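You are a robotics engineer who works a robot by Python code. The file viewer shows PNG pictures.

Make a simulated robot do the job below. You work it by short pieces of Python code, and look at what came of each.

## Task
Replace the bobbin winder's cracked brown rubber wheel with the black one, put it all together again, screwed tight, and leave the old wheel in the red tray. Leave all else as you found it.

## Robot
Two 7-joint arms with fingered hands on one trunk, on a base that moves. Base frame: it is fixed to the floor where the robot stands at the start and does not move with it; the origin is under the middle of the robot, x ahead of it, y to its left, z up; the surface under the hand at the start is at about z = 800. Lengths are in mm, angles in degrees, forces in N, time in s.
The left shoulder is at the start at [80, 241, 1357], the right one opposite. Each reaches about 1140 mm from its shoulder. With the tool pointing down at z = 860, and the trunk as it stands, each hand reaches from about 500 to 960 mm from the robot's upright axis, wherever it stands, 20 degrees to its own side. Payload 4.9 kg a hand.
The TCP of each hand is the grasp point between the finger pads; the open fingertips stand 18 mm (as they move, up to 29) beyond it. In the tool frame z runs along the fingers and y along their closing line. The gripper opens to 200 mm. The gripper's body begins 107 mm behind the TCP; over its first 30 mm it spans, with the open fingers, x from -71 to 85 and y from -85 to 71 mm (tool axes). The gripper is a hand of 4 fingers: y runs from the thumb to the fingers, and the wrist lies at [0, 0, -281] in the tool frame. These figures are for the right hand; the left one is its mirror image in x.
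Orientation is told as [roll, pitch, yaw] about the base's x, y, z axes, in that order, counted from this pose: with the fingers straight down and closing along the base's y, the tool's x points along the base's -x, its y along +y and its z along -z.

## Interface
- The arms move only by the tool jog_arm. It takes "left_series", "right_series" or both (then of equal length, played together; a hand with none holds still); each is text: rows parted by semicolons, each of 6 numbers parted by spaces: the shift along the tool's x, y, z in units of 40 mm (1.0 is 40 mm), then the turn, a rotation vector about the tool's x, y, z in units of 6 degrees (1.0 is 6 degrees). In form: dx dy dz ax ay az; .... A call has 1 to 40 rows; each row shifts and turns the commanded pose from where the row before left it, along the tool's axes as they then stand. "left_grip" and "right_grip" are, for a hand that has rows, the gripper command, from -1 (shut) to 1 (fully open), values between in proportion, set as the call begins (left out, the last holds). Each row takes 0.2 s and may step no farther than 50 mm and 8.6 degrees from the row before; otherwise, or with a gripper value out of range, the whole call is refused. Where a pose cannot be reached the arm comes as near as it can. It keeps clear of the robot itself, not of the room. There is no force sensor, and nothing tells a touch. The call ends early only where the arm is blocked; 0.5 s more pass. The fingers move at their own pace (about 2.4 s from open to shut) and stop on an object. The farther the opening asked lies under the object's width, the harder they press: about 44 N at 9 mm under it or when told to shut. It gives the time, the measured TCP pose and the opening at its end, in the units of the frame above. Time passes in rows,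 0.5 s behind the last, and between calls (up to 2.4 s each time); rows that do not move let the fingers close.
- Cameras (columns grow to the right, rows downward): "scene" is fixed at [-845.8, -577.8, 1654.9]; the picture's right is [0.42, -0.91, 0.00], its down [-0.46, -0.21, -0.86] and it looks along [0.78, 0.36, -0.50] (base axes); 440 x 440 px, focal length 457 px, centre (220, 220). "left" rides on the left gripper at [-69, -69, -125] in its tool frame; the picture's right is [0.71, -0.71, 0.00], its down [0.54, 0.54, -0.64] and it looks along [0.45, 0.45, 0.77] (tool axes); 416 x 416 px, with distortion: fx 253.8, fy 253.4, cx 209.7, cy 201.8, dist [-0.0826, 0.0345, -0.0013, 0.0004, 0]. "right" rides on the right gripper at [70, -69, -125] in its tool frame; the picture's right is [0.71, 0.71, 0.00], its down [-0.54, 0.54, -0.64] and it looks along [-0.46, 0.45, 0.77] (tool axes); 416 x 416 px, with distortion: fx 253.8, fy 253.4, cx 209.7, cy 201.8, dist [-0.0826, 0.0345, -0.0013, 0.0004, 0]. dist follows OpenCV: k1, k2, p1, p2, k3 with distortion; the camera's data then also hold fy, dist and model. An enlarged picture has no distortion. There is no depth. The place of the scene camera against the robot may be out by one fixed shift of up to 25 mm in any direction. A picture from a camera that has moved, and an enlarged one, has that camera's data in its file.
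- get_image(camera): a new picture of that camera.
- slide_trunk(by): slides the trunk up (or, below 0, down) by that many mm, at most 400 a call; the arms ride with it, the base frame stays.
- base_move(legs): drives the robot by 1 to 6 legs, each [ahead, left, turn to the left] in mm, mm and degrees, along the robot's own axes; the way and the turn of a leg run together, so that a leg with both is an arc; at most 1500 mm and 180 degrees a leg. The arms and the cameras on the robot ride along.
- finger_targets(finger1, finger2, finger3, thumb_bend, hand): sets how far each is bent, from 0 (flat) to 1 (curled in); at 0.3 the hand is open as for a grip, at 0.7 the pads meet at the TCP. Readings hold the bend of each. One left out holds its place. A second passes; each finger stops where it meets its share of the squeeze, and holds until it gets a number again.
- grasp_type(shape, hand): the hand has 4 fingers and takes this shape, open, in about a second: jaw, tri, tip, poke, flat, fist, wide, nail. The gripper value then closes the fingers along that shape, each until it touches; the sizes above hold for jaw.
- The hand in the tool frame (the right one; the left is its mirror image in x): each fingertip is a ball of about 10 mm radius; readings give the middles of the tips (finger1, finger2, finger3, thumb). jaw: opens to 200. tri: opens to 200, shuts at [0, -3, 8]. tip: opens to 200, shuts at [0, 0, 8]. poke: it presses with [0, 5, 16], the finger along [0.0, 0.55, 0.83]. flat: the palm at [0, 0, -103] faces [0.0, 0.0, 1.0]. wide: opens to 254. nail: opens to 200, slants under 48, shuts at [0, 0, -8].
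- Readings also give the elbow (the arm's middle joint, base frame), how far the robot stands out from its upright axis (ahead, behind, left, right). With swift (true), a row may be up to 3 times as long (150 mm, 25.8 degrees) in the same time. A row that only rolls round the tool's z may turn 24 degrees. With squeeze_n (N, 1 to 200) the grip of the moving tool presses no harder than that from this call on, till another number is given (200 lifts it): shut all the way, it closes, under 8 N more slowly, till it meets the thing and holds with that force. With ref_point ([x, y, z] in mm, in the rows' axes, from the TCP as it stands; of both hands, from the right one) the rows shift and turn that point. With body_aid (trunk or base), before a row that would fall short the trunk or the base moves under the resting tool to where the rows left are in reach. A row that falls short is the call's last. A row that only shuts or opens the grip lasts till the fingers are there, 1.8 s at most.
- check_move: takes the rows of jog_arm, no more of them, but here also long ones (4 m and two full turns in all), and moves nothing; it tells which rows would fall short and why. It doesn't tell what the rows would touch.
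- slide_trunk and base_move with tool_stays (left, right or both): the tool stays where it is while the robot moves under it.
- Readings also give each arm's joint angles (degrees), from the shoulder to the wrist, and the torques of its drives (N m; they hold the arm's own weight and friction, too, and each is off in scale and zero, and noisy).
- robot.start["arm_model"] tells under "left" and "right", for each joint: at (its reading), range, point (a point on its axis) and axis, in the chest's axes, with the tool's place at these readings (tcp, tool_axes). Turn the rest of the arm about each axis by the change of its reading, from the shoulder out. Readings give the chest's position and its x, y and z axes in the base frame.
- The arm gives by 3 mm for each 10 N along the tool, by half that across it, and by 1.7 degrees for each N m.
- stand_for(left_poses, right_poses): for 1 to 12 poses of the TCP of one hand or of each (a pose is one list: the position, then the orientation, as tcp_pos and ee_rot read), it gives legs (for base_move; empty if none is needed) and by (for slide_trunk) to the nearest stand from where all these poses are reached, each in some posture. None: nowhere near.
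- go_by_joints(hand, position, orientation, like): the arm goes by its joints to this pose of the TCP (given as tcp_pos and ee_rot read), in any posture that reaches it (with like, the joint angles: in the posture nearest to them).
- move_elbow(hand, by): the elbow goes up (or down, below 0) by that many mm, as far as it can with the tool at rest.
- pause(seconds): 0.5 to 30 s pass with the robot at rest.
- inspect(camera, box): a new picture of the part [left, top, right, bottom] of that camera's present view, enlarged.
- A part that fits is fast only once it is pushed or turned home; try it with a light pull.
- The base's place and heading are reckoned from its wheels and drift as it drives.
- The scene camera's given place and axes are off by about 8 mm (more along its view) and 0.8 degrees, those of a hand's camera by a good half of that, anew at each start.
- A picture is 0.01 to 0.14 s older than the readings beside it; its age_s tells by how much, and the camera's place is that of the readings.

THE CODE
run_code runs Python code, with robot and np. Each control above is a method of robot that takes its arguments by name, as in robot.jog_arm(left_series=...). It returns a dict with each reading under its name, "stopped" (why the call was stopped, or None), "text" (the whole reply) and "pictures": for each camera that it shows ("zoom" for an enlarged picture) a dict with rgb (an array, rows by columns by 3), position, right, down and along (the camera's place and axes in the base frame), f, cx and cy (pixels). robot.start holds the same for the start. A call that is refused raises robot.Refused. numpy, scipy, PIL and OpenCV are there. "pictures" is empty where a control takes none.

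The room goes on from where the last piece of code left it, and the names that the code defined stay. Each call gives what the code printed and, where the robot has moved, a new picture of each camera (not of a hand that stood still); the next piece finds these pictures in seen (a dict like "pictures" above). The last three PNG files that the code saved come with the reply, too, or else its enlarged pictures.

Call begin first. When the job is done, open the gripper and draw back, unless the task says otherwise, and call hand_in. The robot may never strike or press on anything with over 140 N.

Request:
begin()

```text
The code runs in /workdir/runs/start0.
time: 0.0
left_tcp_pos: [221.4, 587.6, 1051.1]
left_ee_rot: [0.0, 0.1, -0.1]
left_finger_gap: 199.9
left_shape: jaw
left_bend: [0.3, 0.3, 0.3, 0.3]
left_fingertips: [[-110.0, 0.3, 7.8], [-0.2, 110.0, 7.2], [109.9, -0.5, 8.6], [-0.3, -110.0, 8.1]]
left_joint angles: [3.4, 72.7, 86.0, 140.3, -81.6, -105.8, -52.0]
left_joint torques: [1.49, 21.91, -9.22, 3.23, -0.13, -0.39, -0.18]
left_elbow: [505.4, 308.7, 1227.3]
right_tcp_pos: [727.7, -203.3, 950.3]
right_ee_rot: [-0.1, 0.1, -0.1]
right_finger_gap: 199.9
right_shape: jaw
right_bend: [0.3, 0.3, 0.3, 0.3]
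right_fingertips: [[109.2, -0.4, 7.9], [0.3, 109.0, 7.6], [-109.0, 0.2, 8.5], [0.2, -110.2, 7.8]]
right_joint angles: [33.2, 49.1, -57.4, 92.3, 44.8, -115.6, -54.2]
right_joint torques: [-1.44, 26.65, 4.23, 3.26, -0.36, 0.02, 0.2]
right_elbow: [390.6, -401.6, 1078.9]
trunk travel left (down, up): [-375.0, 465.0]
robot x, y, heading: [-1.8, 3.5, -0.1]
stands out: [848.0, 300.0, 707.0, 494.0]
chest position: [6.2, 1.2, 1356.6]
chest axes: [[1.0, 0.0, -0.0044], [0.0, 1.0, -0.0005], [0.0044, 0.0005, 1.0]]
at 0 s; pictures: scene, right, left
```

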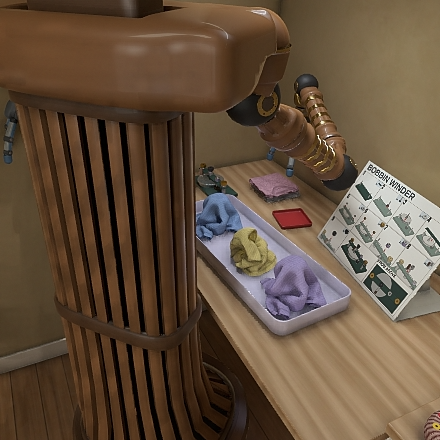

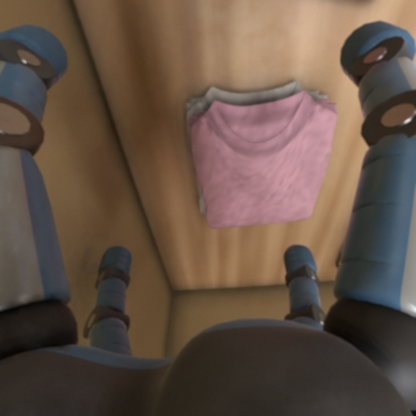

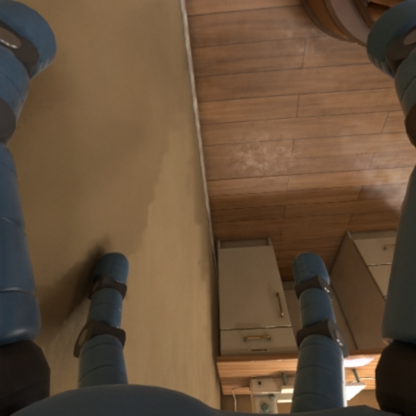

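```python
import numpy as np, cv2
from PIL import Image
print(robot.start.keys())
print(robot.start['arm_model'])
def save(p,name,scale=1):
    im=Image.fromarray(p['rgb'] if isinstance(p,dict) else p)
    if scale!=1: im=im.resize((int(im.width*scale),int(im.height*scale)),Image.LANCZOS)
    im.save(name)
r=robot.inspect(camera='scene',box=[310,155,440,325]); save(r['pictures']['zoom'],'a.png',2); print(r['text'], r['pictures']['zoom']['rgb'].shape)
r=robot.inspect(camera='scene',box=[180,145,260,225]); save(r['pictures']['zoom'],'b.png',2)
r=robot.inspect(camera='scene',box=[180,140,360,320]); save(r['pictures']['zoom'],'c.png',2)
print({k:v for k,v in r['pictures']['zoom'].items() if k!='rgb'})
```

```text
dict_keys(['stopped', 'text', 'time', 'left_tcp_pos', 'left_ee_rot', 'left_finger_gap', 'left_shape', 'left_bend', 'left_fingertips', 'left_joint angles', 'left_joint torques', 'left_elbow', 'right_tcp_pos', 'right_ee_rot', 'right_finger_gap', 'right_shape', 'right_bend', 'right_fingertips', 'right_joint angles', 'right_joint torques', 'right_elbow', 'trunk travel left (down, up)', 'robot x, y, heading', 'stands out', 'chest position', 'chest axes', 'pictures', 'arm_model'])
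{'left': {'at': [3.45, 72.73, 86.04, 140.3, -81.57, -105.84, -51.96], 'range': [[-107.0, 107.0], [-66.0, 124.0], [-147.0, 147.0], [2.0, 147.0], [-164.0, 164.0], [-115.0, 115.0], [-172.0, 172.0]], 'point': [[73.5, 240.2, 110.9], [74.0, 240.2, 0.6], [202.0, 248.0, -38.7], [499.2, 307.2, -127.5], [422.8, 418.8, -97.8], [209.5, 585.1, -22.7], [210.0, 585.2, -92.7]], 'axis': [[-0.0044, -0.0005, 1.0], [0.0601, -0.9982, -0.0003], [-0.9545, -0.0576, 0.2926], [0.2956, -0.0516, 0.9539], [0.7598, -0.5925, -0.2675], [0.6161, 0.7876, 0.0054], [-0.0078, -0.0007, 1.0]], 'slides': [False, False, False, False, False, False, False], 'tcp': [211.7, 585.3, -303.4], 'tool_axes': [[-1.0, 0.0, -0.0078], [0.0, 1.0, 0.0007], [0.0078, 0.0007, -1.0]]}, 'right': {'at': [33.23, 49.07, -57.36, 92.34, 44.78, -115.56, -54.24], 'range': [[-107.0, 107.0], [-66.0, 124.0], [-147.0, 147.0], [2.0, 147.0], [-164.0, 164.0], [-115.0, 115.0], [-172.0, 172.0]], 'point': [[73.5, -241.7, 110.7], [74.0, -241.6, 0.4], [159.2, -297.1, -87.2], [389.2, -405.5, -274.4], [513.0, -352.1, -243.0], [717.5, -204.2, -120.2], [718.1, -204.2, -190.2]], 'axis': [[0.0044, 0.0005, -1.0], [-0.548, -0.8365, -0.0029], [0.6349, -0.4137, -0.6525], [0.1631, -0.7538, 0.6365], [0.7287, 0.527, 0.4374], [0.5843, -0.8115, 0.0043], [0.0079, 0.0003, -1.0]], 'slides': [False, False, False, False, False, False, False], 'tcp': [719.7, -204.1, -400.9], 'tool_axes': [[-1.0, 0.0001, -0.0079], [0.0001, 1.0, 0.0003], [0.0079, 0.0003, -1.0]]}}
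2.59 times; it has an f, cx and cy of its own (440, 440, 3)
{'position': array([-845.8, -577.8, 1654.9]), 'right': array([ 0.4177, -0.9086,  0.    ]), 'down': array([-0.4582, -0.2107, -0.8635]), 'along': array([ 0.7845,  0.3607, -0.5043]), 'f': 1117.5, 'cx': 97.8, 'cy': 195.6, 'age_s': 0.023}
at 0 s; pictures: a.png, b.png, c.png
```

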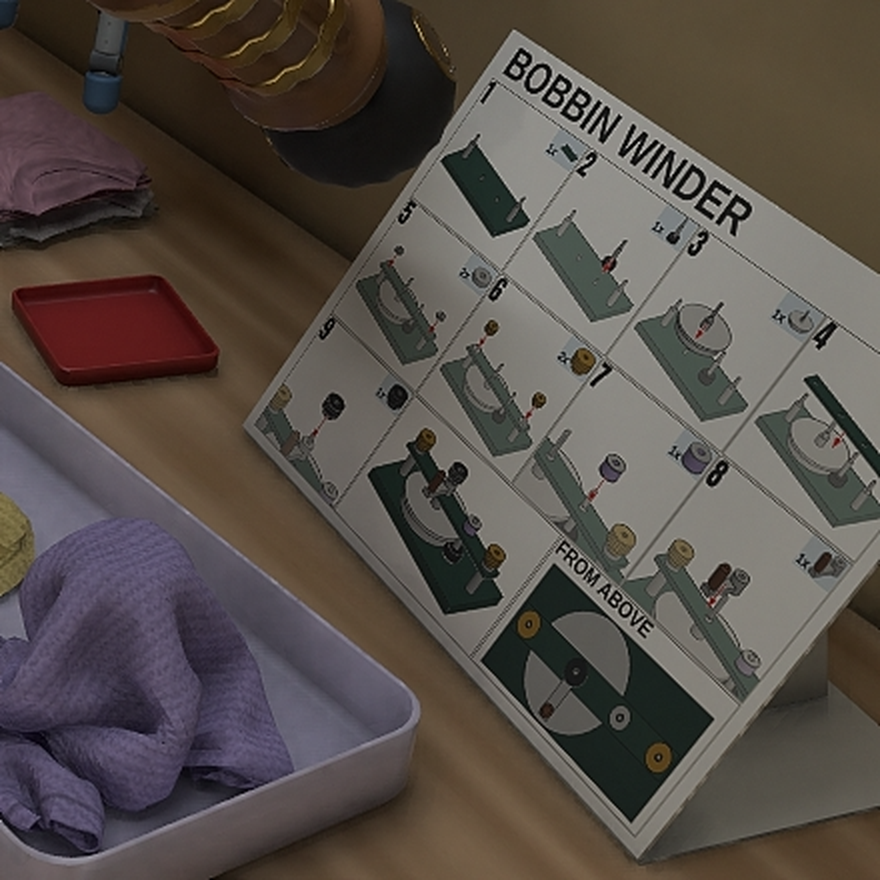

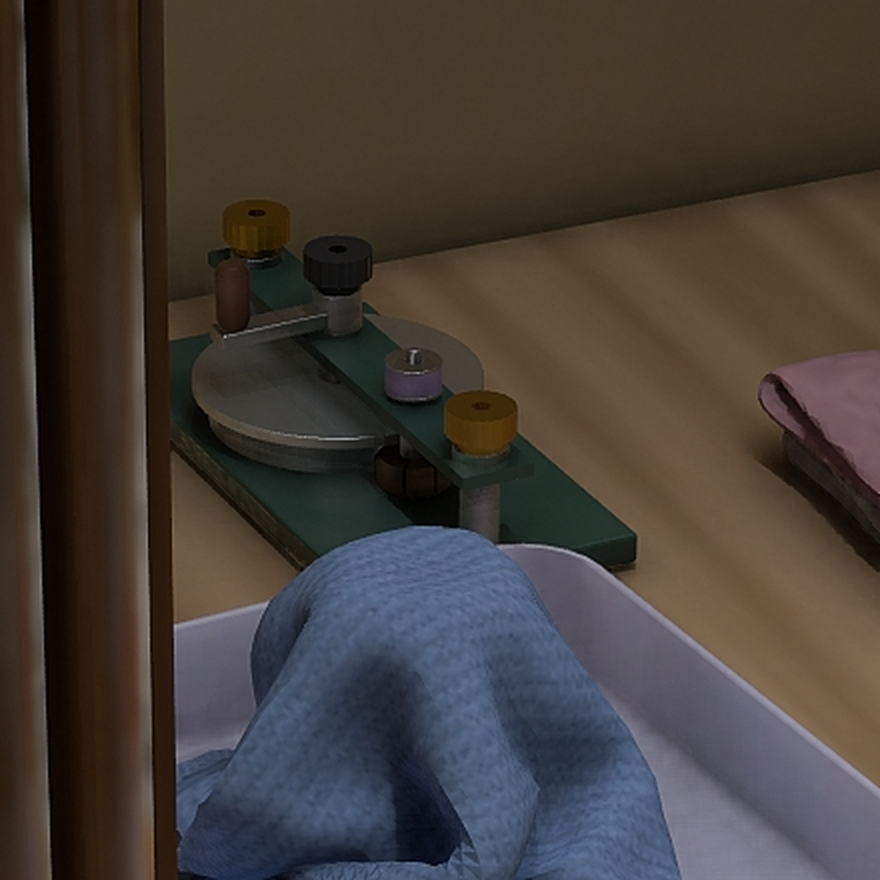

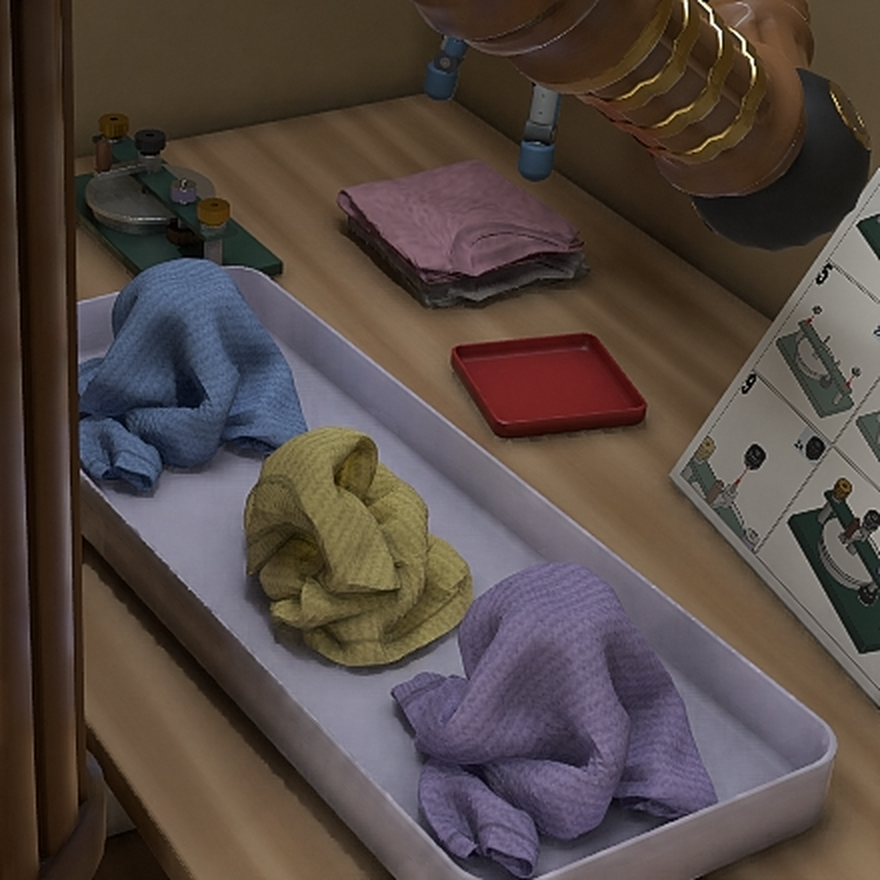

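```python
def zoom(cam,box,name=None,scale=2,gain=1.0):
    r=robot.inspect(camera=cam,box=[int(b) for b in box]); p=r['pictures']['zoom']
    if name:
        a=p['rgb']
        if gain!=1: a=np.clip(255*(a/255.)**(1/gain),0,255).astype(np.uint8)
        save(a,name,scale)
    return p
zoom('scene',[335,170,405,240],'a.png',2.4,1.4)
zoom('scene',[370,185,440,255],'b.png',2.4,1.4)
zoom('scene',[315,205,385,275],'c.png',2.4,1.4)
```

```text
at 0 s; pictures: a.png, b.png, c.png
```

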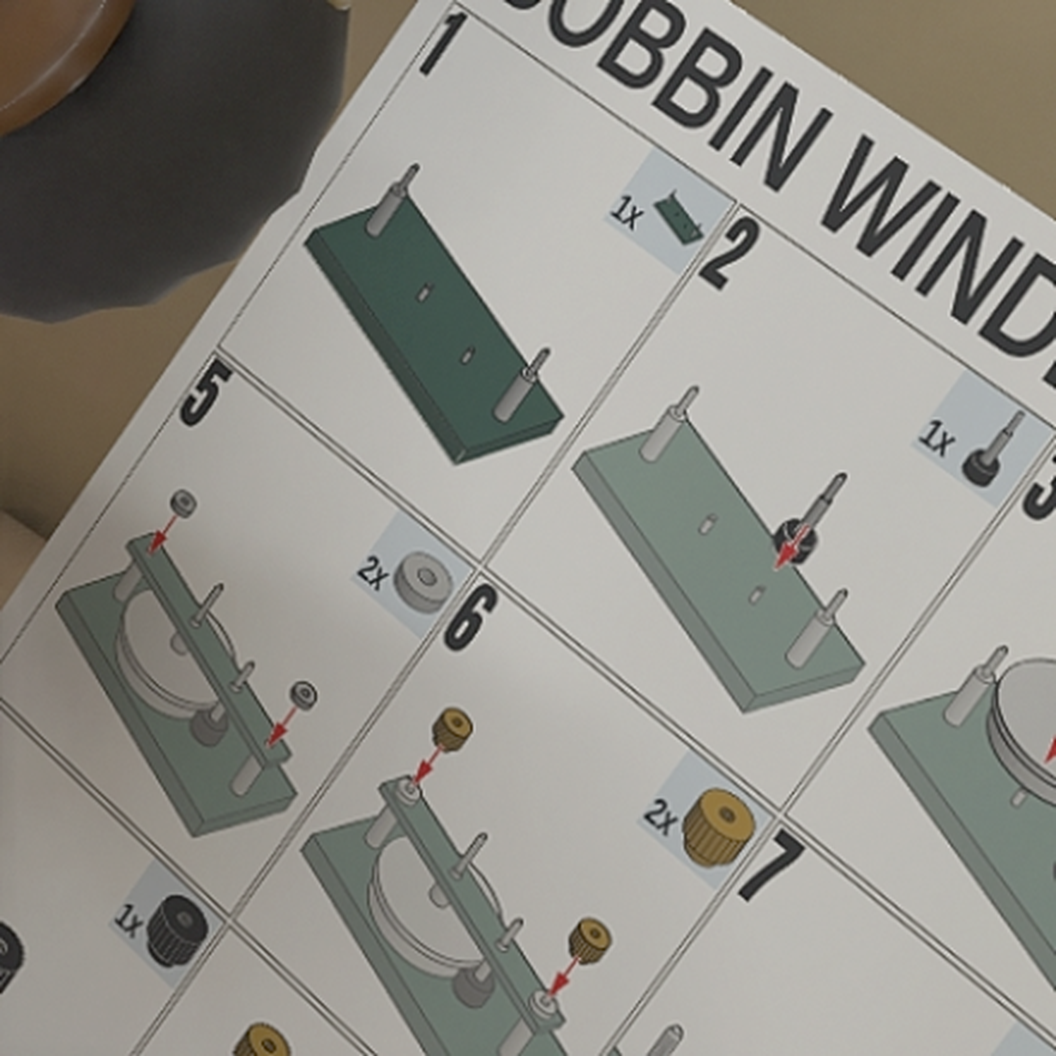

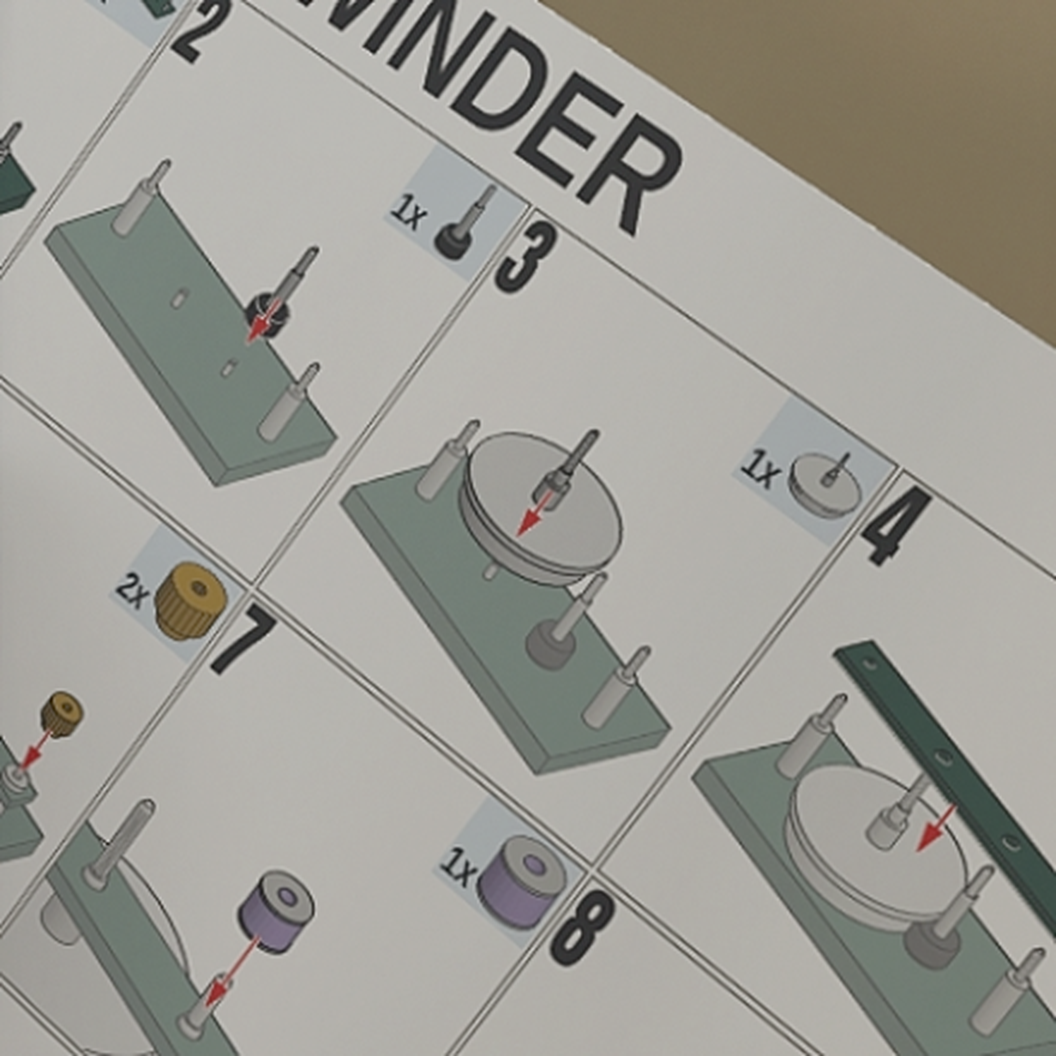

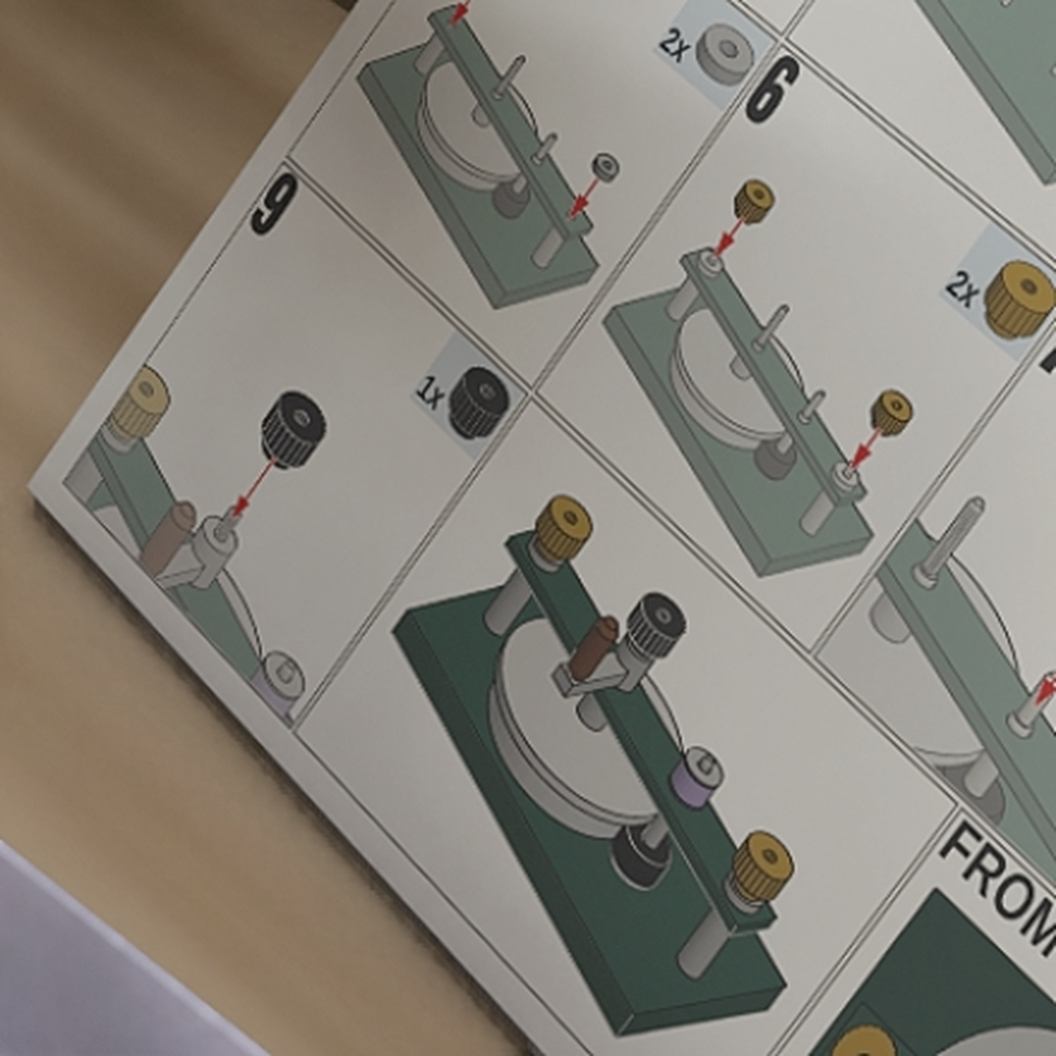

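```python
zoom('scene',[360,225,430,295],'a.png',2.4,1.4)
zoom('scene',[340,245,410,315],'b.png',2.4,1.4)
zoom('scene',[0,0,440,440],'c.png',2.4,1.4)
```

```text
at 0 s; pictures: a.png, b.png, c.png
```

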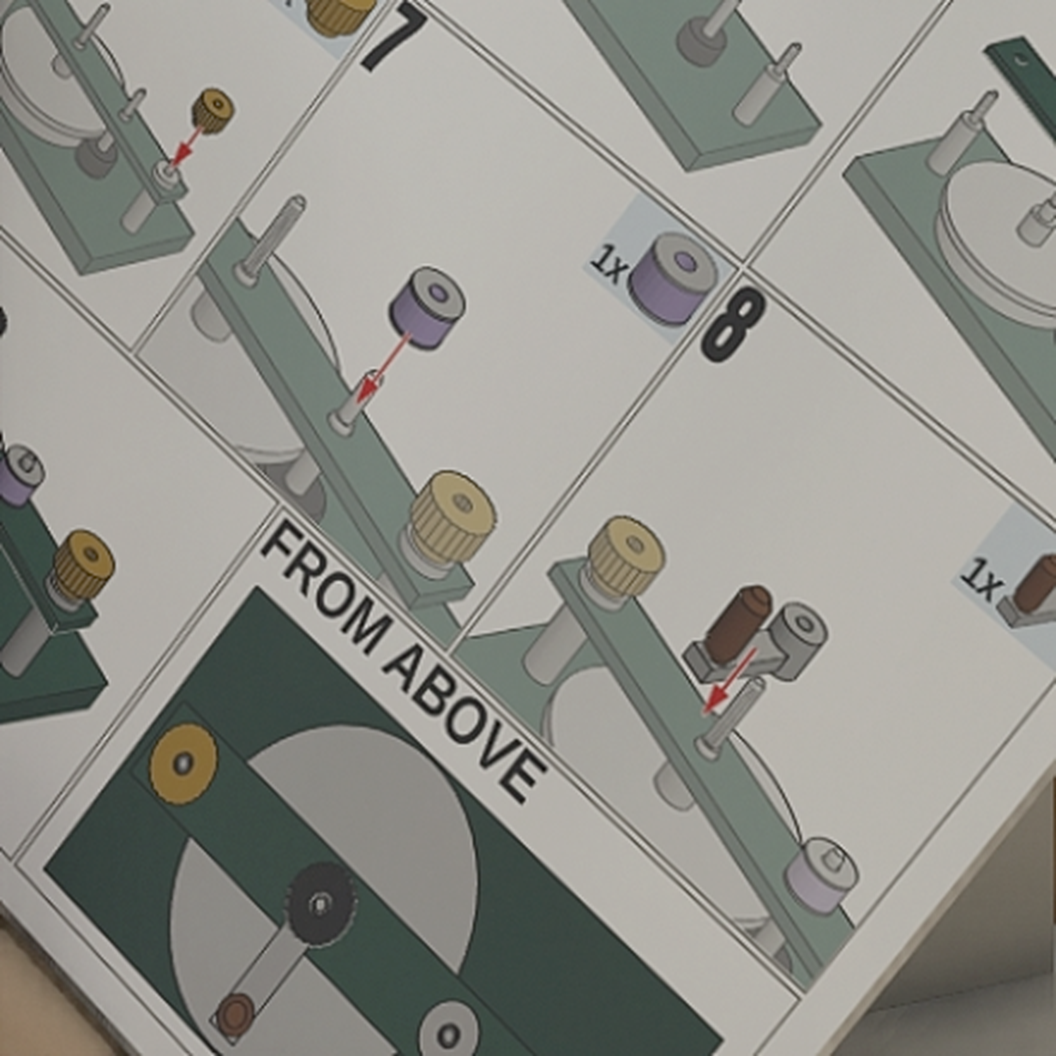

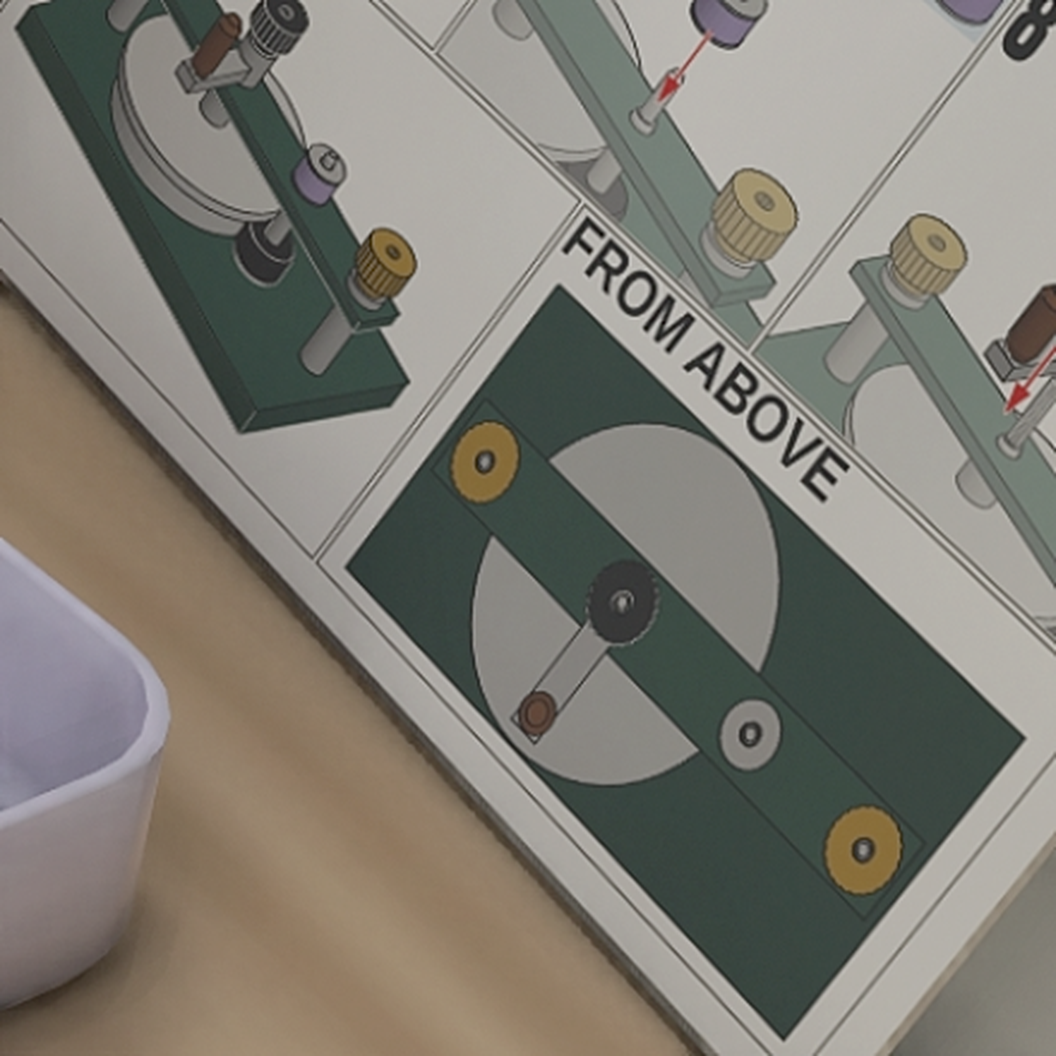

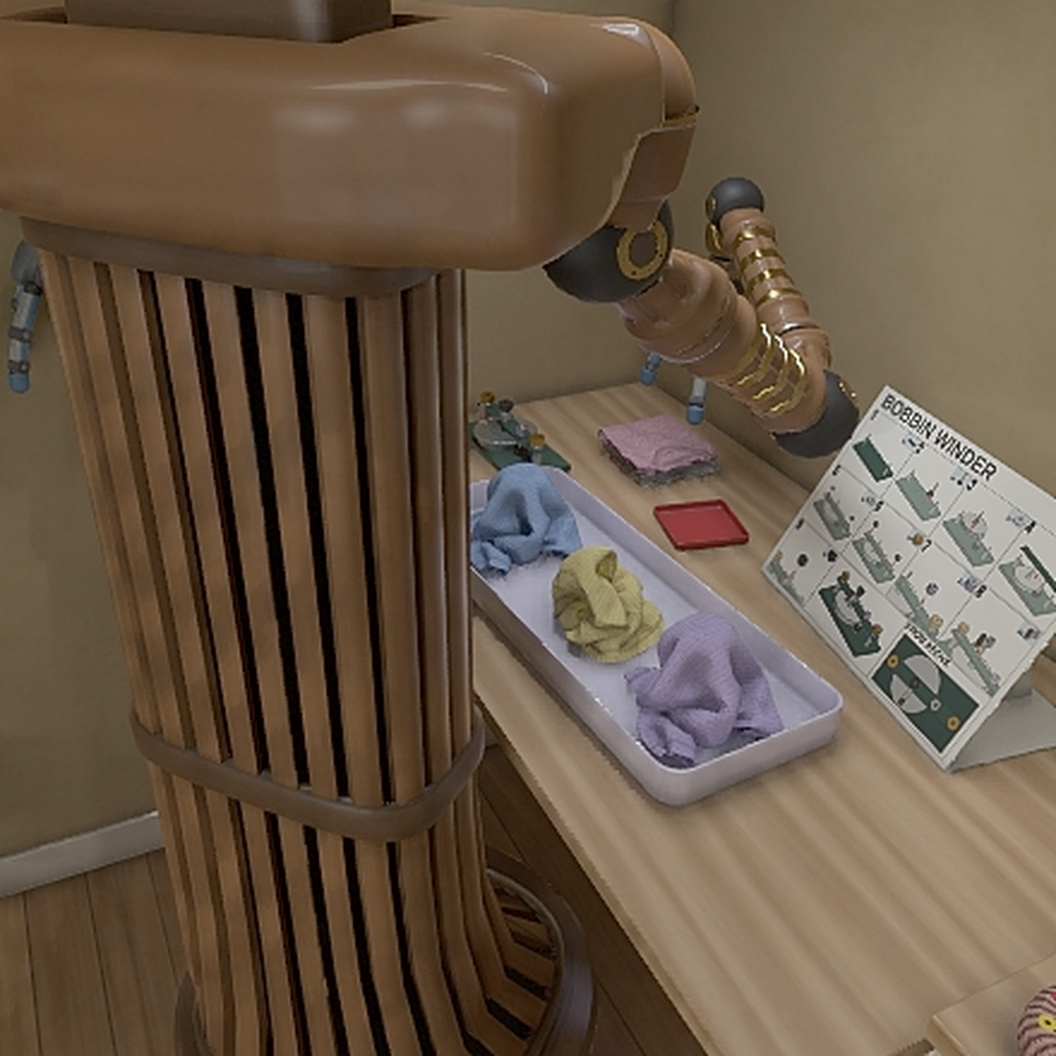

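```python
from scipy.spatial.transform import Rotation as Rot
R0=np.diag([-1.,1,-1])
def rpy2R(rpy): return Rot.from_euler('xyz',rpy,degrees=True).as_matrix()@R0
def R2rpy(R): return Rot.from_matrix(R@R0.T).as_euler('xyz',degrees=True)
def ray(p,u,v):
    if 'dist' in p and p['dist'] is not None and np.any(np.array(p['dist'])!=0):
        K=np.array([[p['f'],0,p['cx']],[0,p.get('fy',p['f']),p['cy']],[0,0,1.]])
        x,y=cv2.undistortPoints(np.array([[[u,v]]],float),K,np.array(p['dist'],float))[0,0]
    else:
        x=(u-p['cx'])/p['f']; y=(v-p['cy'])/p.get('fy',p['f'])
    d=np.array(p['along'])+x*np.array(p['right'])+y*np.array(p['down'])
    return np.array(p['position'],float),d/np.linalg.norm(d)
def onz(p,u,v,z):
    o,d=ray(p,u,v); return o+d*(z-o[2])/d[2]
def proj(p,X):
    d=np.array(X,float)-np.array(p['position']); z=d@np.array(p['along']); x=d@np.array(p['right'])/z; y=d@np.array(p['down'])/z
    if 'dist' in p and p['dist'] is not None:
        k1,k2,p1,p2,k3=p['dist']; r2=x*x+y*y; c=1+k1*r2+k2*r2*r2+k3*r2**3
        x,y=x*c+2*p1*x*y+p2*(r2+2*x*x), y*c+p1*(r2+2*y*y)+2*p2*x*y
    return np.array([p['cx']+p['f']*x,p['cy']+p.get('fy',p['f'])*y])
S=robot.start['pictures']['scene']
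print({k:v for k,v in robot.start['pictures']['right'].items() if k!='rgb'})
for n,(u,v,z) in dict(nutfar=(180+257/11,145+213/11,880),nutnear=(180+482/11,145+405/11,880),basecorner=(180+636/11,145+565/11,800),tray=(292,218,800),shirt=(275,185,820),binNear=(283,335,800),binNear2=(350,308,800),binfar=(230,194,850),corner=(268,160,800),edge1=(200,292,800),edge2=(295,440,800),card1=(318,238,800),card2=(395,321,800),cardtop=(370,161,1020)).items(): print(n,onz(S,u,v,z).round())
print(onz(S,0,372,0),onz(S,66,353,0))
```

```text
{'position': array([ 657.5, -272.2, 1074.3]), 'right': array([-0.7058,  0.7084,  0.    ]), 'down': array([0.5434, 0.5414, 0.6416]), 'along': array([ 0.4546,  0.4528, -0.7671]), 'f': 253.8, 'cx': 209.7, 'cy': 201.8, 'fy': 253.4, 'dist': array([-0.0826,  0.0345, -0.0013,  0.0004,  0.    ]), 'model': 'radial', 'age_s': 0.022}
nutfar [756. 236. 880.]
nutnear [636.  87. 880.]
basecorner [688.  47. 800.]
tray [ 610. -205.  800.]
shirt [811. -68. 820.]
binNear [  15. -362.  800.]
binNear2 [ 193. -499.  800.]
binfar [604.  46. 850.]
corner [1097.   63.  800.]
edge1 [ 81. -87. 800.]
edge2 [-258. -475.  800.]
card1 [ 514. -327.  800.]
card2 [ 191. -619.  800.]
cardtop [ 739. -433. 1020.]
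[ 5.58561856e+01  9.44274019e+02 -2.27373675e-13] [272.47570602 748.43971528   0.        ]
at 0 s; pictures: none, as the robot has not moved
```

```python
def tri(obs):
    A=np.zeros((3,3)); b=np.zeros(3); rs=[]
    for p,u,v in obs:
        o,d=ray(p,u,v); M=np.eye(3)-np.outer(d,d); A+=M; b+=M@o; rs.append((o,M))
    X=np.linalg.solve(A,b)
    return X,[round(float(np.linalg.norm(M@(X-o))),2) for o,M in rs]
Pr=robot.start['pictures']['right']; Pl=robot.start['pictures']['left']
print(tri([(S,268,160),(Pr,175,290)]))
for uv in [(175,290),(78,0),(125,150),(290,287),(210,228),(312,216),(190,100),(335,100)]: print(uv,onz(Pr,*uv,800).round())
for uv in [(185,0),(200,120),(212,240),(220,400),(310,30),(360,45)]: print('L',uv,onz(Pl,*uv,0).round())
print(proj(S,[0,0,800]),proj(S,[0,0,0]),proj(S,[0,0,300]),proj(S,[727,-203,950]))
save(Pr,'a.png',2);save(Pl,'b.png',2)
```

```text
(array([1076.13240477,   44.64561779,  790.04195586]), [21.8, 21.8])
(175, 290) [1035.    4.  800.]
(78, 0) [ 739. -353.  800.]
(125, 150) [ 835. -241.  800.]
(290, 287) [865. 162. 800.]
(210, 228) [857. -73. 800.]
(312, 216) [732.  18. 800.]
(190, 100) [ 735. -225.  800.]
(335, 100) [ 624. -116.  800.]
L (185, 0) [349. 587.   0.]
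L (200, 120) [-13. 885.   0.]
L (212, 240) [-664. 1449.    0.]
L (220, 400) [-4255.  4777.     0.]
L (310, 30) [-62. 307.   0.]
L (360, 45) [-251.  186.    0.]
[159.75718867 300.31915329] [173.99934331 466.40668183] [169.52444878 414.22186901] [303.88651507 169.377259  ]
at 0 s; pictures: a.png, b.png
```

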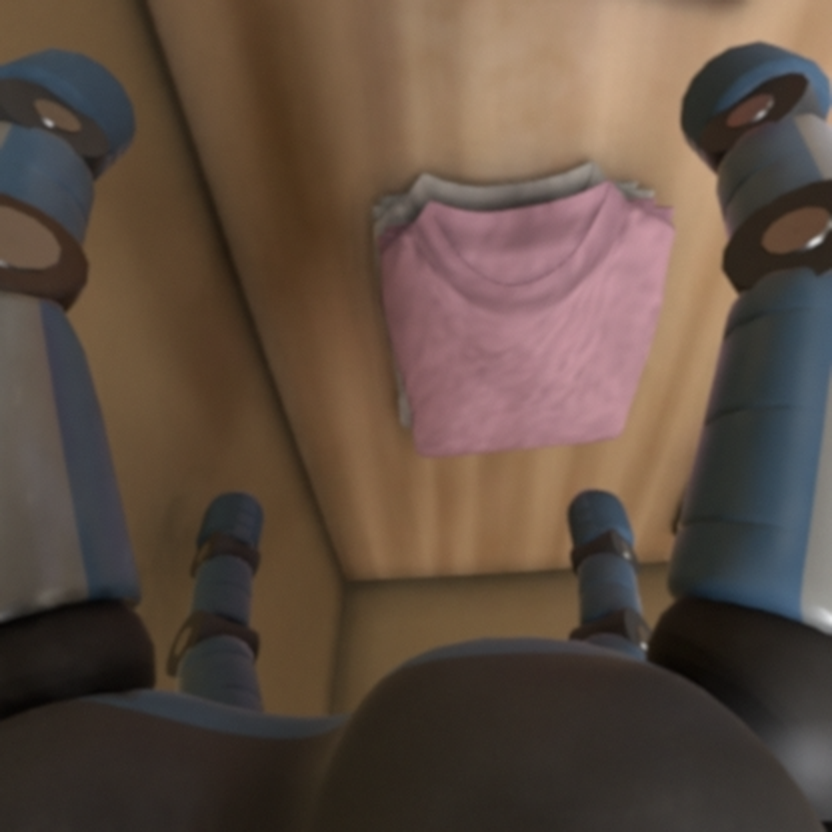

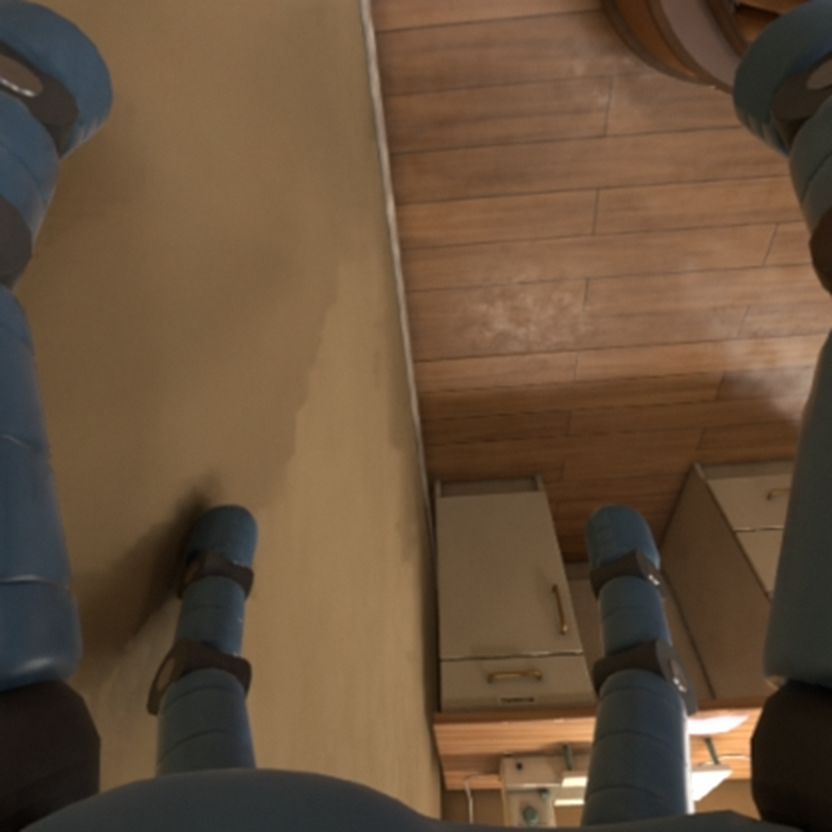

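```python
ST=dict(robot.start)
def upd(r):
    global ST
    for k,v in r.items():
        if k not in('pictures',): ST[k]=v
    if r.get('stopped'): print('STOPPED:',r['stopped'])
    return r
def pose(h='right'): return np.array(ST[h+'_tcp_pos'],float), rpy2R(ST[h+'_ee_rot'])
def Rz(a): return Rot.from_euler('z',a,degrees=True).as_matrix()
def down(yaw): return Rz(yaw)@R0
def mkrows(p0,Ra,wps,step=30,astep=7):
    rows=[];p=p0.copy();R=Ra.copy()
    for wp in wps:
        p1,R1=np.array(wp[0],float),wp[1]
        if R1 is None: R1=R
        st=wp[2] if len(wp)>2 else step
        rv=Rot.from_matrix(R.T@R1).as_rotvec()
        n=max(1,int(np.ceil(max(np.linalg.norm(p1-p)/st,np.degrees(np.linalg.norm(rv))/astep)-1e-9)))
        dp=(p1-p)/n
        for i in range(n):
            rows.append(np.r_[R.T@dp/40,np.degrees(rv)/n/6]); R=R@Rot.from_rotvec(rv/n).as_matrix()
        p=p1
    return rows
def fmt(rows): return '; '.join(' '.join('%.5f'%x for x in r) for r in rows)
def jog(h,rows,grip=None,**kw):
    r=None
    for i in range(0,len(rows),40):
        a={h+'_series':fmt(rows[i:i+40])}
        if grip is not None: a[h+'_grip']=grip
        r=upd(robot.jog_arm(**a,**kw))
        if r.get('stopped'): break
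    return r
def go(p,R=None,h='right',step=30,astep=7,grip=None,**kw):
    p0,Ra=pose(h)
    return jog(h,mkrows(p0,Ra,[(p,R)],step,astep),grip,**kw)
def show(h='right'):
    print(h,ST[h+'_tcp_pos'],ST[h+'_ee_rot'],'gap',ST[h+'_finger_gap'],'J',ST[h+'_joint angles'],'elb',ST[h+'_elbow'],'t',ST['time'])
r=go([190,520,1080],down(0),h='left'); print(r['text'])
r=go([560,-80,1060],down(0)); print(r['text'])
```

```text
time: 1.5
left_tcp_pos: [201.6, 543.9, 1071.6]
left_ee_rot: [0.0, 0.1, -0.1]
left_finger_gap: 200.0
left_shape: jaw
left_bend: [0.3, 0.3, 0.3, 0.3]
left_fingertips: [[-110.0, 0.3, 7.8], [-0.2, 110.0, 7.2], [109.9, -0.5, 8.6], [-0.3, -110.0, 8.1]]
left_joint angles: [1.5, 83.1, 87.0, 147.1, -88.7, -97.6, -58.4]
left_joint torques: [1.67, 22.06, -8.68, 1.84, -0.13, -0.44, -0.19]
left_elbow: [523.0, 292.8, 1303.5]
left hand out of reach, approached as far as the arm can: row 2 (row 2: joint 4 at its end (1 is at the shoulder); short by 4.0 mm and 0.0 degrees)
right_tcp_pos: [727.9, -203.4, 950.5]
right_ee_rot: [-0.2, 0.1, -0.1]
right_finger_gap: 199.9
right_shape: jaw
right_bend: [0.3, 0.3, 0.3, 0.3]
right_fingertips: [[109.2, -0.4, 7.9], [0.3, 109.0, 7.6], [-109.0, 0.2, 8.5], [0.2, -110.2, 7.8]]
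right_joint angles: [33.1, 49.4, -57.1, 92.4, 45.1, -116.0, -54.0]
right_joint torques: [-1.56, 26.36, 4.4, 3.48, -0.35, -0.02, 0.14]
right_elbow: [395.8, -404.2, 1080.2]
left joints allow a turn about the tool's z of: [110.0, -230.0]
trunk travel left (down, up): [-375.0, 465.0]
robot x, y, heading: [-1.8, 3.5, -0.1]
stands out: [849.0, 300.0, 665.0, 494.0]
chest position: [5.4, 1.3, 1351.4]
chest axes: [[1.0, 0.0, -0.0045], [0.0, 1.0, -0.0003], [0.0045, 0.0003, 1.0]]
time: 4.2
left_tcp_pos: [201.9, 543.9, 1071.8]
left_ee_rot: [0.0, 0.1, -0.1]
left_finger_gap: 200.0
left_shape: jaw
left_bend: [0.3, 0.3, 0.3, 0.3]
left_fingertips: [[-110.0, 0.3, 7.8], [-0.2, 110.0, 7.2], [109.9, -0.5, 8.6], [-0.3, -110.0, 8.1]]
left_joint angles: [1.3, 82.8, 87.6, 147.1, -88.0, -97.4, -58.1]
left_joint torques: [1.35, 21.71, -8.37, 1.72, -0.09, -0.36, -0.14]
left_elbow: [520.9, 292.3, 1302.8]
right_tcp_pos: [559.6, -82.4, 1062.0]
right_ee_rot: [-0.2, 0.1, -0.1]
right_finger_gap: 199.9
right_shape: jaw
right_bend: [0.3, 0.3, 0.3, 0.3]
right_fingertips: [[109.2, -0.4, 7.9], [0.3, 109.0, 7.6], [-109.0, 0.2, 8.5], [0.2, -110.2, 7.8]]
right_joint angles: [37.8, 78.3, -83.8, 120.3, 82.8, -101.2, -8.7]
right_joint torques: [-2.67, 24.09, 7.96, -1.74, -0.2, -0.09, 0.15]
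right_elbow: [453.1, -479.3, 1270.3]
right joints allow a turn about the tool's z of: [180.0, -160.0]
trunk travel left (down, up): [-370.0, 470.0]
robot x, y, heading: [-1.8, 3.5, -0.1]
stands out: [680.0, 300.0, 665.0, 556.0]
chest position: [6.4, 1.2, 1357.1]
chest axes: [[1.0, 0.0, -0.0042], [0.0, 1.0, -0.0005], [0.0042, 0.0005, 1.0]]
at 4 s; pictures: scene, right, left
```

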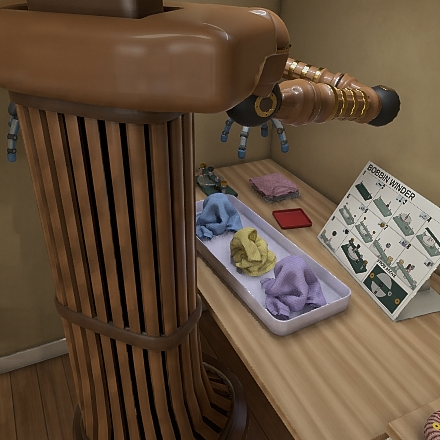

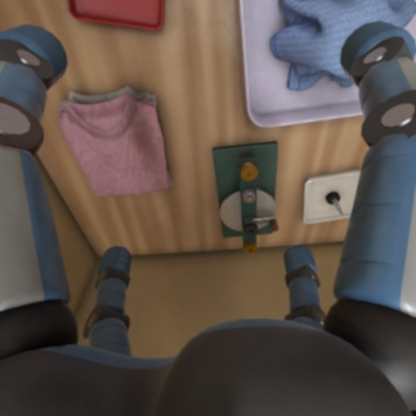

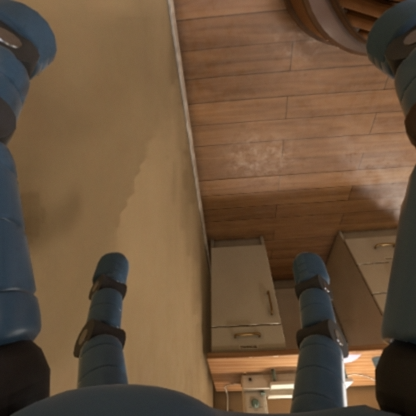

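```python
V1=seen['right']
z1=zoom('right',[190,135,310,255],'a.png',2.4,1.2)
z1b=zoom('right',[295,160,375,240],'b.png',2.4,1.2)
z1c=zoom('right',[0,0,416,416],'c.png',2.4,1.2)
for z in (z1,z1b,z1c): print({k:v for k,v in z.items() if k!='rgb'},z['rgb'].shape)
```

```text
{'position': array([ 488.9, -151.8, 1187.6]), 'right': array([-7.074e-01,  7.068e-01,  2.000e-04]), 'down': array([0.5421, 0.5423, 0.6419]), 'along': array([ 0.4536,  0.4542, -0.7668]), 'f': 864.2, 'cx': 68.1, 'cy': 231.2, 'age_s': 0.037} (416, 416, 3)
{'position': array([ 488.9, -151.8, 1187.6]), 'right': array([-7.074e-01,  7.068e-01,  2.000e-04]), 'down': array([0.5421, 0.5423, 0.6419]), 'along': array([ 0.4536,  0.4542, -0.7668]), 'f': 1248.5, 'cx': -423.5, 'cy': 216.1, 'age_s': 0.037} (416, 416, 3)
{'position': array([ 488.9, -151.8, 1187.6]), 'right': array([-7.074e-01,  7.068e-01,  2.000e-04]), 'down': array([0.5421, 0.5423, 0.6419]), 'along': array([ 0.4536,  0.4542, -0.7668]), 'f': 241.5, 'cx': 209.8, 'cy': 200.9, 'age_s': 0.037} (416, 416, 3)
at 4 s; pictures: a.png, b.png, c.png
```

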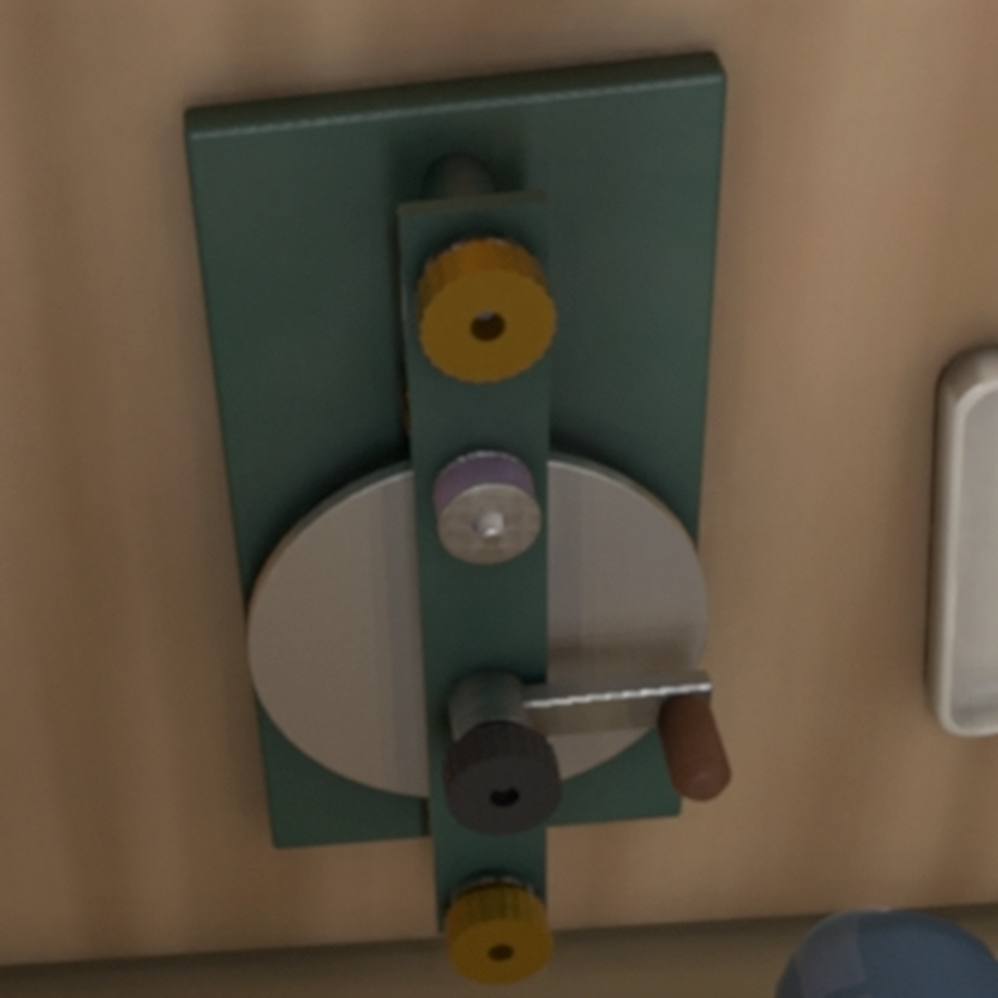

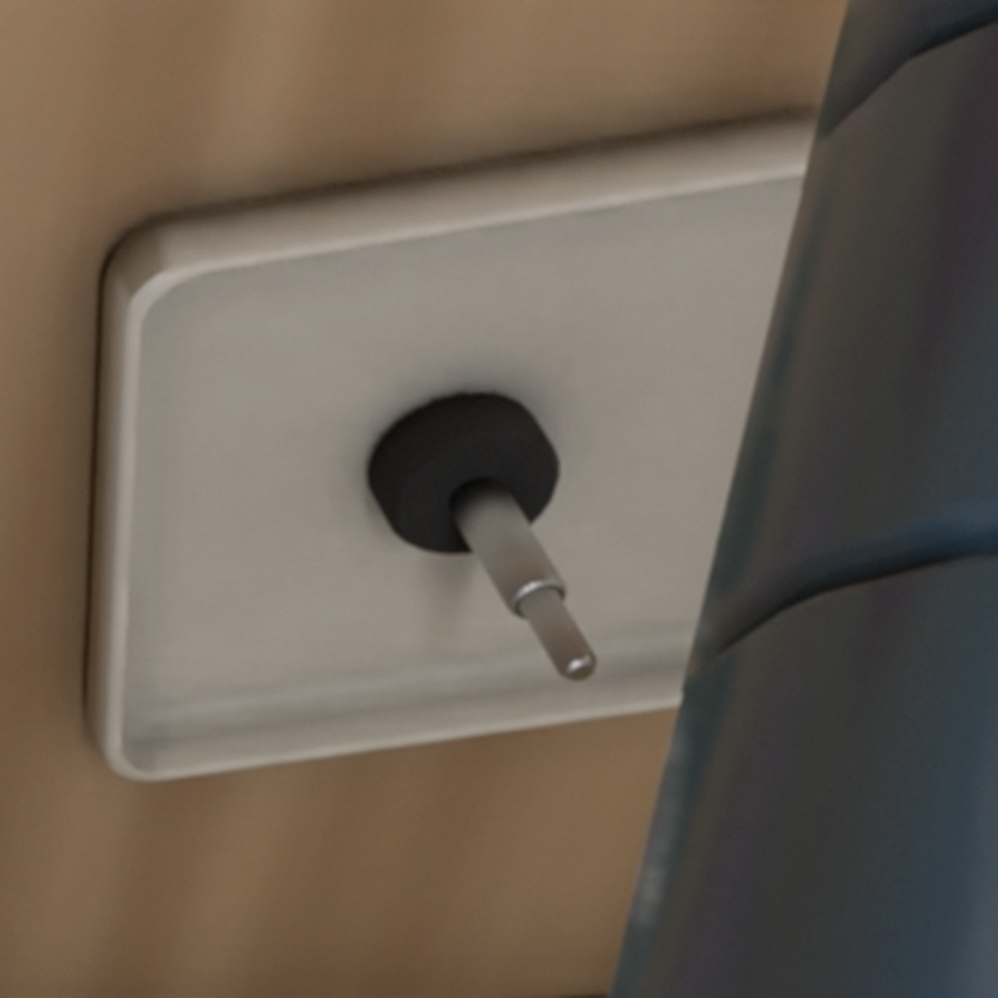

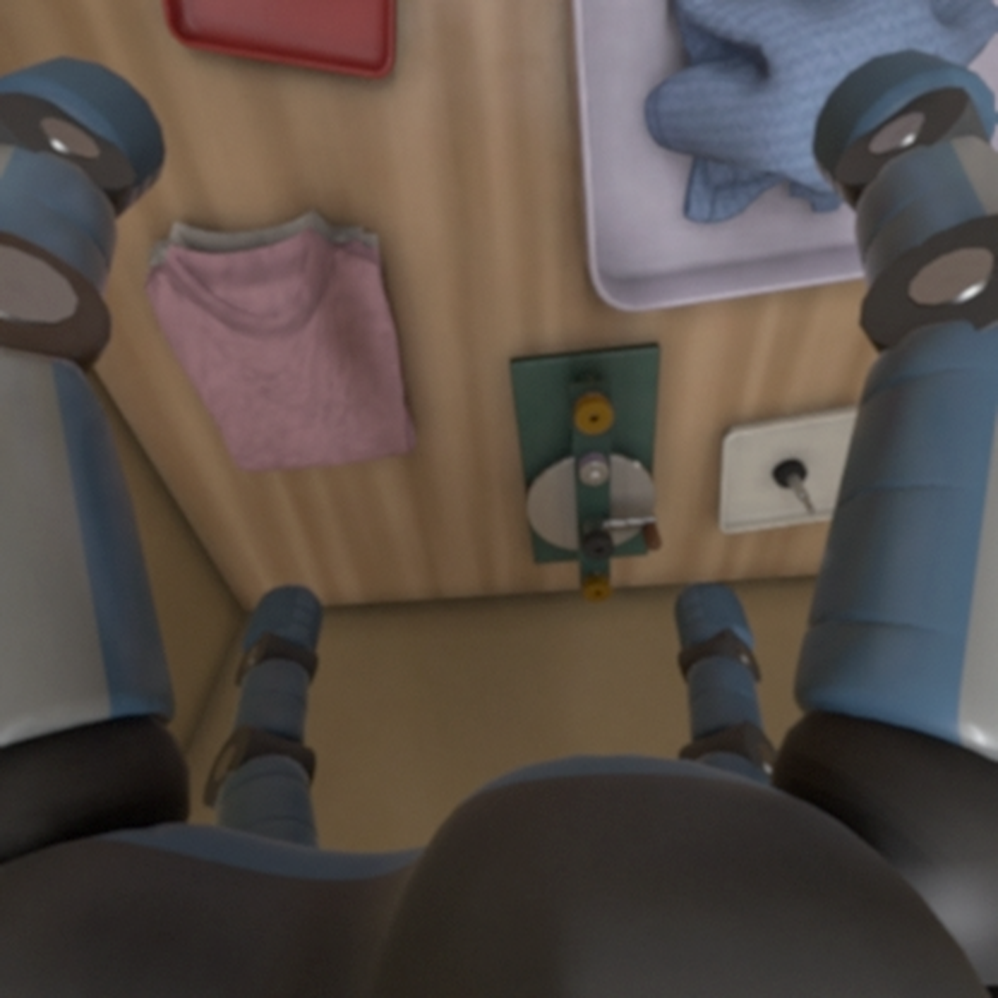

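```python
U=np.array([0.768,-0.640,0]);Vv=np.array([0.640,0.768,0])
def uvz(X): return np.array([X@U,X@Vv,X[2]]).round(1)
for n,(u,v,z) in dict(b1=(187,112,800),b2=(718,53,800),b3=(274,847,812),b4=(680,812,812),nutN=(487,325,880),bob=(489,523,875),blk=(504,796,900),nutF=(501,952,880),wall=(100,960,800),wall2=(750,920,800)).items():
    X=onz(z1,u/2.4,v/2.4,z); print(n,X.round(1),uvz(X))
for n,(u,v,z) in dict(wheel=(465,460,805),tip=(577,660,870),t1=(100,240,800),t2=(110,775,815)).items():
    X=onz(z1b,u/2.4,v/2.4,z); print(n,X.round(1),uvz(X))
for n,(u,v,z) in dict(red1=(175,38,815),red2=(390,75,815),sh1=(410,450,810),sh2=(240,468,810),sh3=(378,235,810),bin=(605,305,850),corner=(247,610,800)).items():
    X=onz(z1c,u/2.4,v/2.4,z); print(n,X.round(1),uvz(X))
```

```text
b1 [630.3  -3.2 800. ] [486.2 400.9 800. ]
b2 [544.9  63.4 800. ] [377.9 397.4 800. ]
b3 [762.2 163.8 812. ] [480.6 613.6 812. ]
b4 [677.3 229.4 812. ] [373.3 609.6 812. ]
nutN [592.8  33.4 880. ] [434. 405. 880.]
bob [623.4  72.3 875. ] [432.5 454.5 875. ]
blk [655.3 111.3 900. ] [432.  504.9 900. ]
nutF [700.2 169.8 880. ] [429.1 578.5 880. ]
wall [840.1 173.6 800. ] [534.1 671.  800. ]
wall2 [695.8 292.6 800. ] [347.1 670.  800. ]
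wheel [534.7 237.6 805. ] [258.6 524.6 805. ]
tip [533.3 217.2 870. ] [270.6 508.2 870. ]
t1 [554.4 161.1 800. ] [322.7 478.5 800. ]
t2 [611.4 249.3 815. ] [310.  582.8 815. ]
red1 [ 618.9 -258.9  815. ] [641.  197.2 815. ]
red2 [ 553.6 -171.7  815. ] [535.1 222.4 815. ]
sh1 [741.9  -5.9 810. ] [573.6 470.3 810. ]
sh2 [856.6 -94.1 810. ] [718.1 475.9 810. ]
sh3 [ 625.2 -126.4  810. ] [561.1 303.  810. ]
bin [546.4  -7.3 850. ] [424.3 344.1 850. ]
corner [1038.2   10.   800. ] [791.  672.1 800. ]
at 4 s; pictures: none, as the robot has not moved
```

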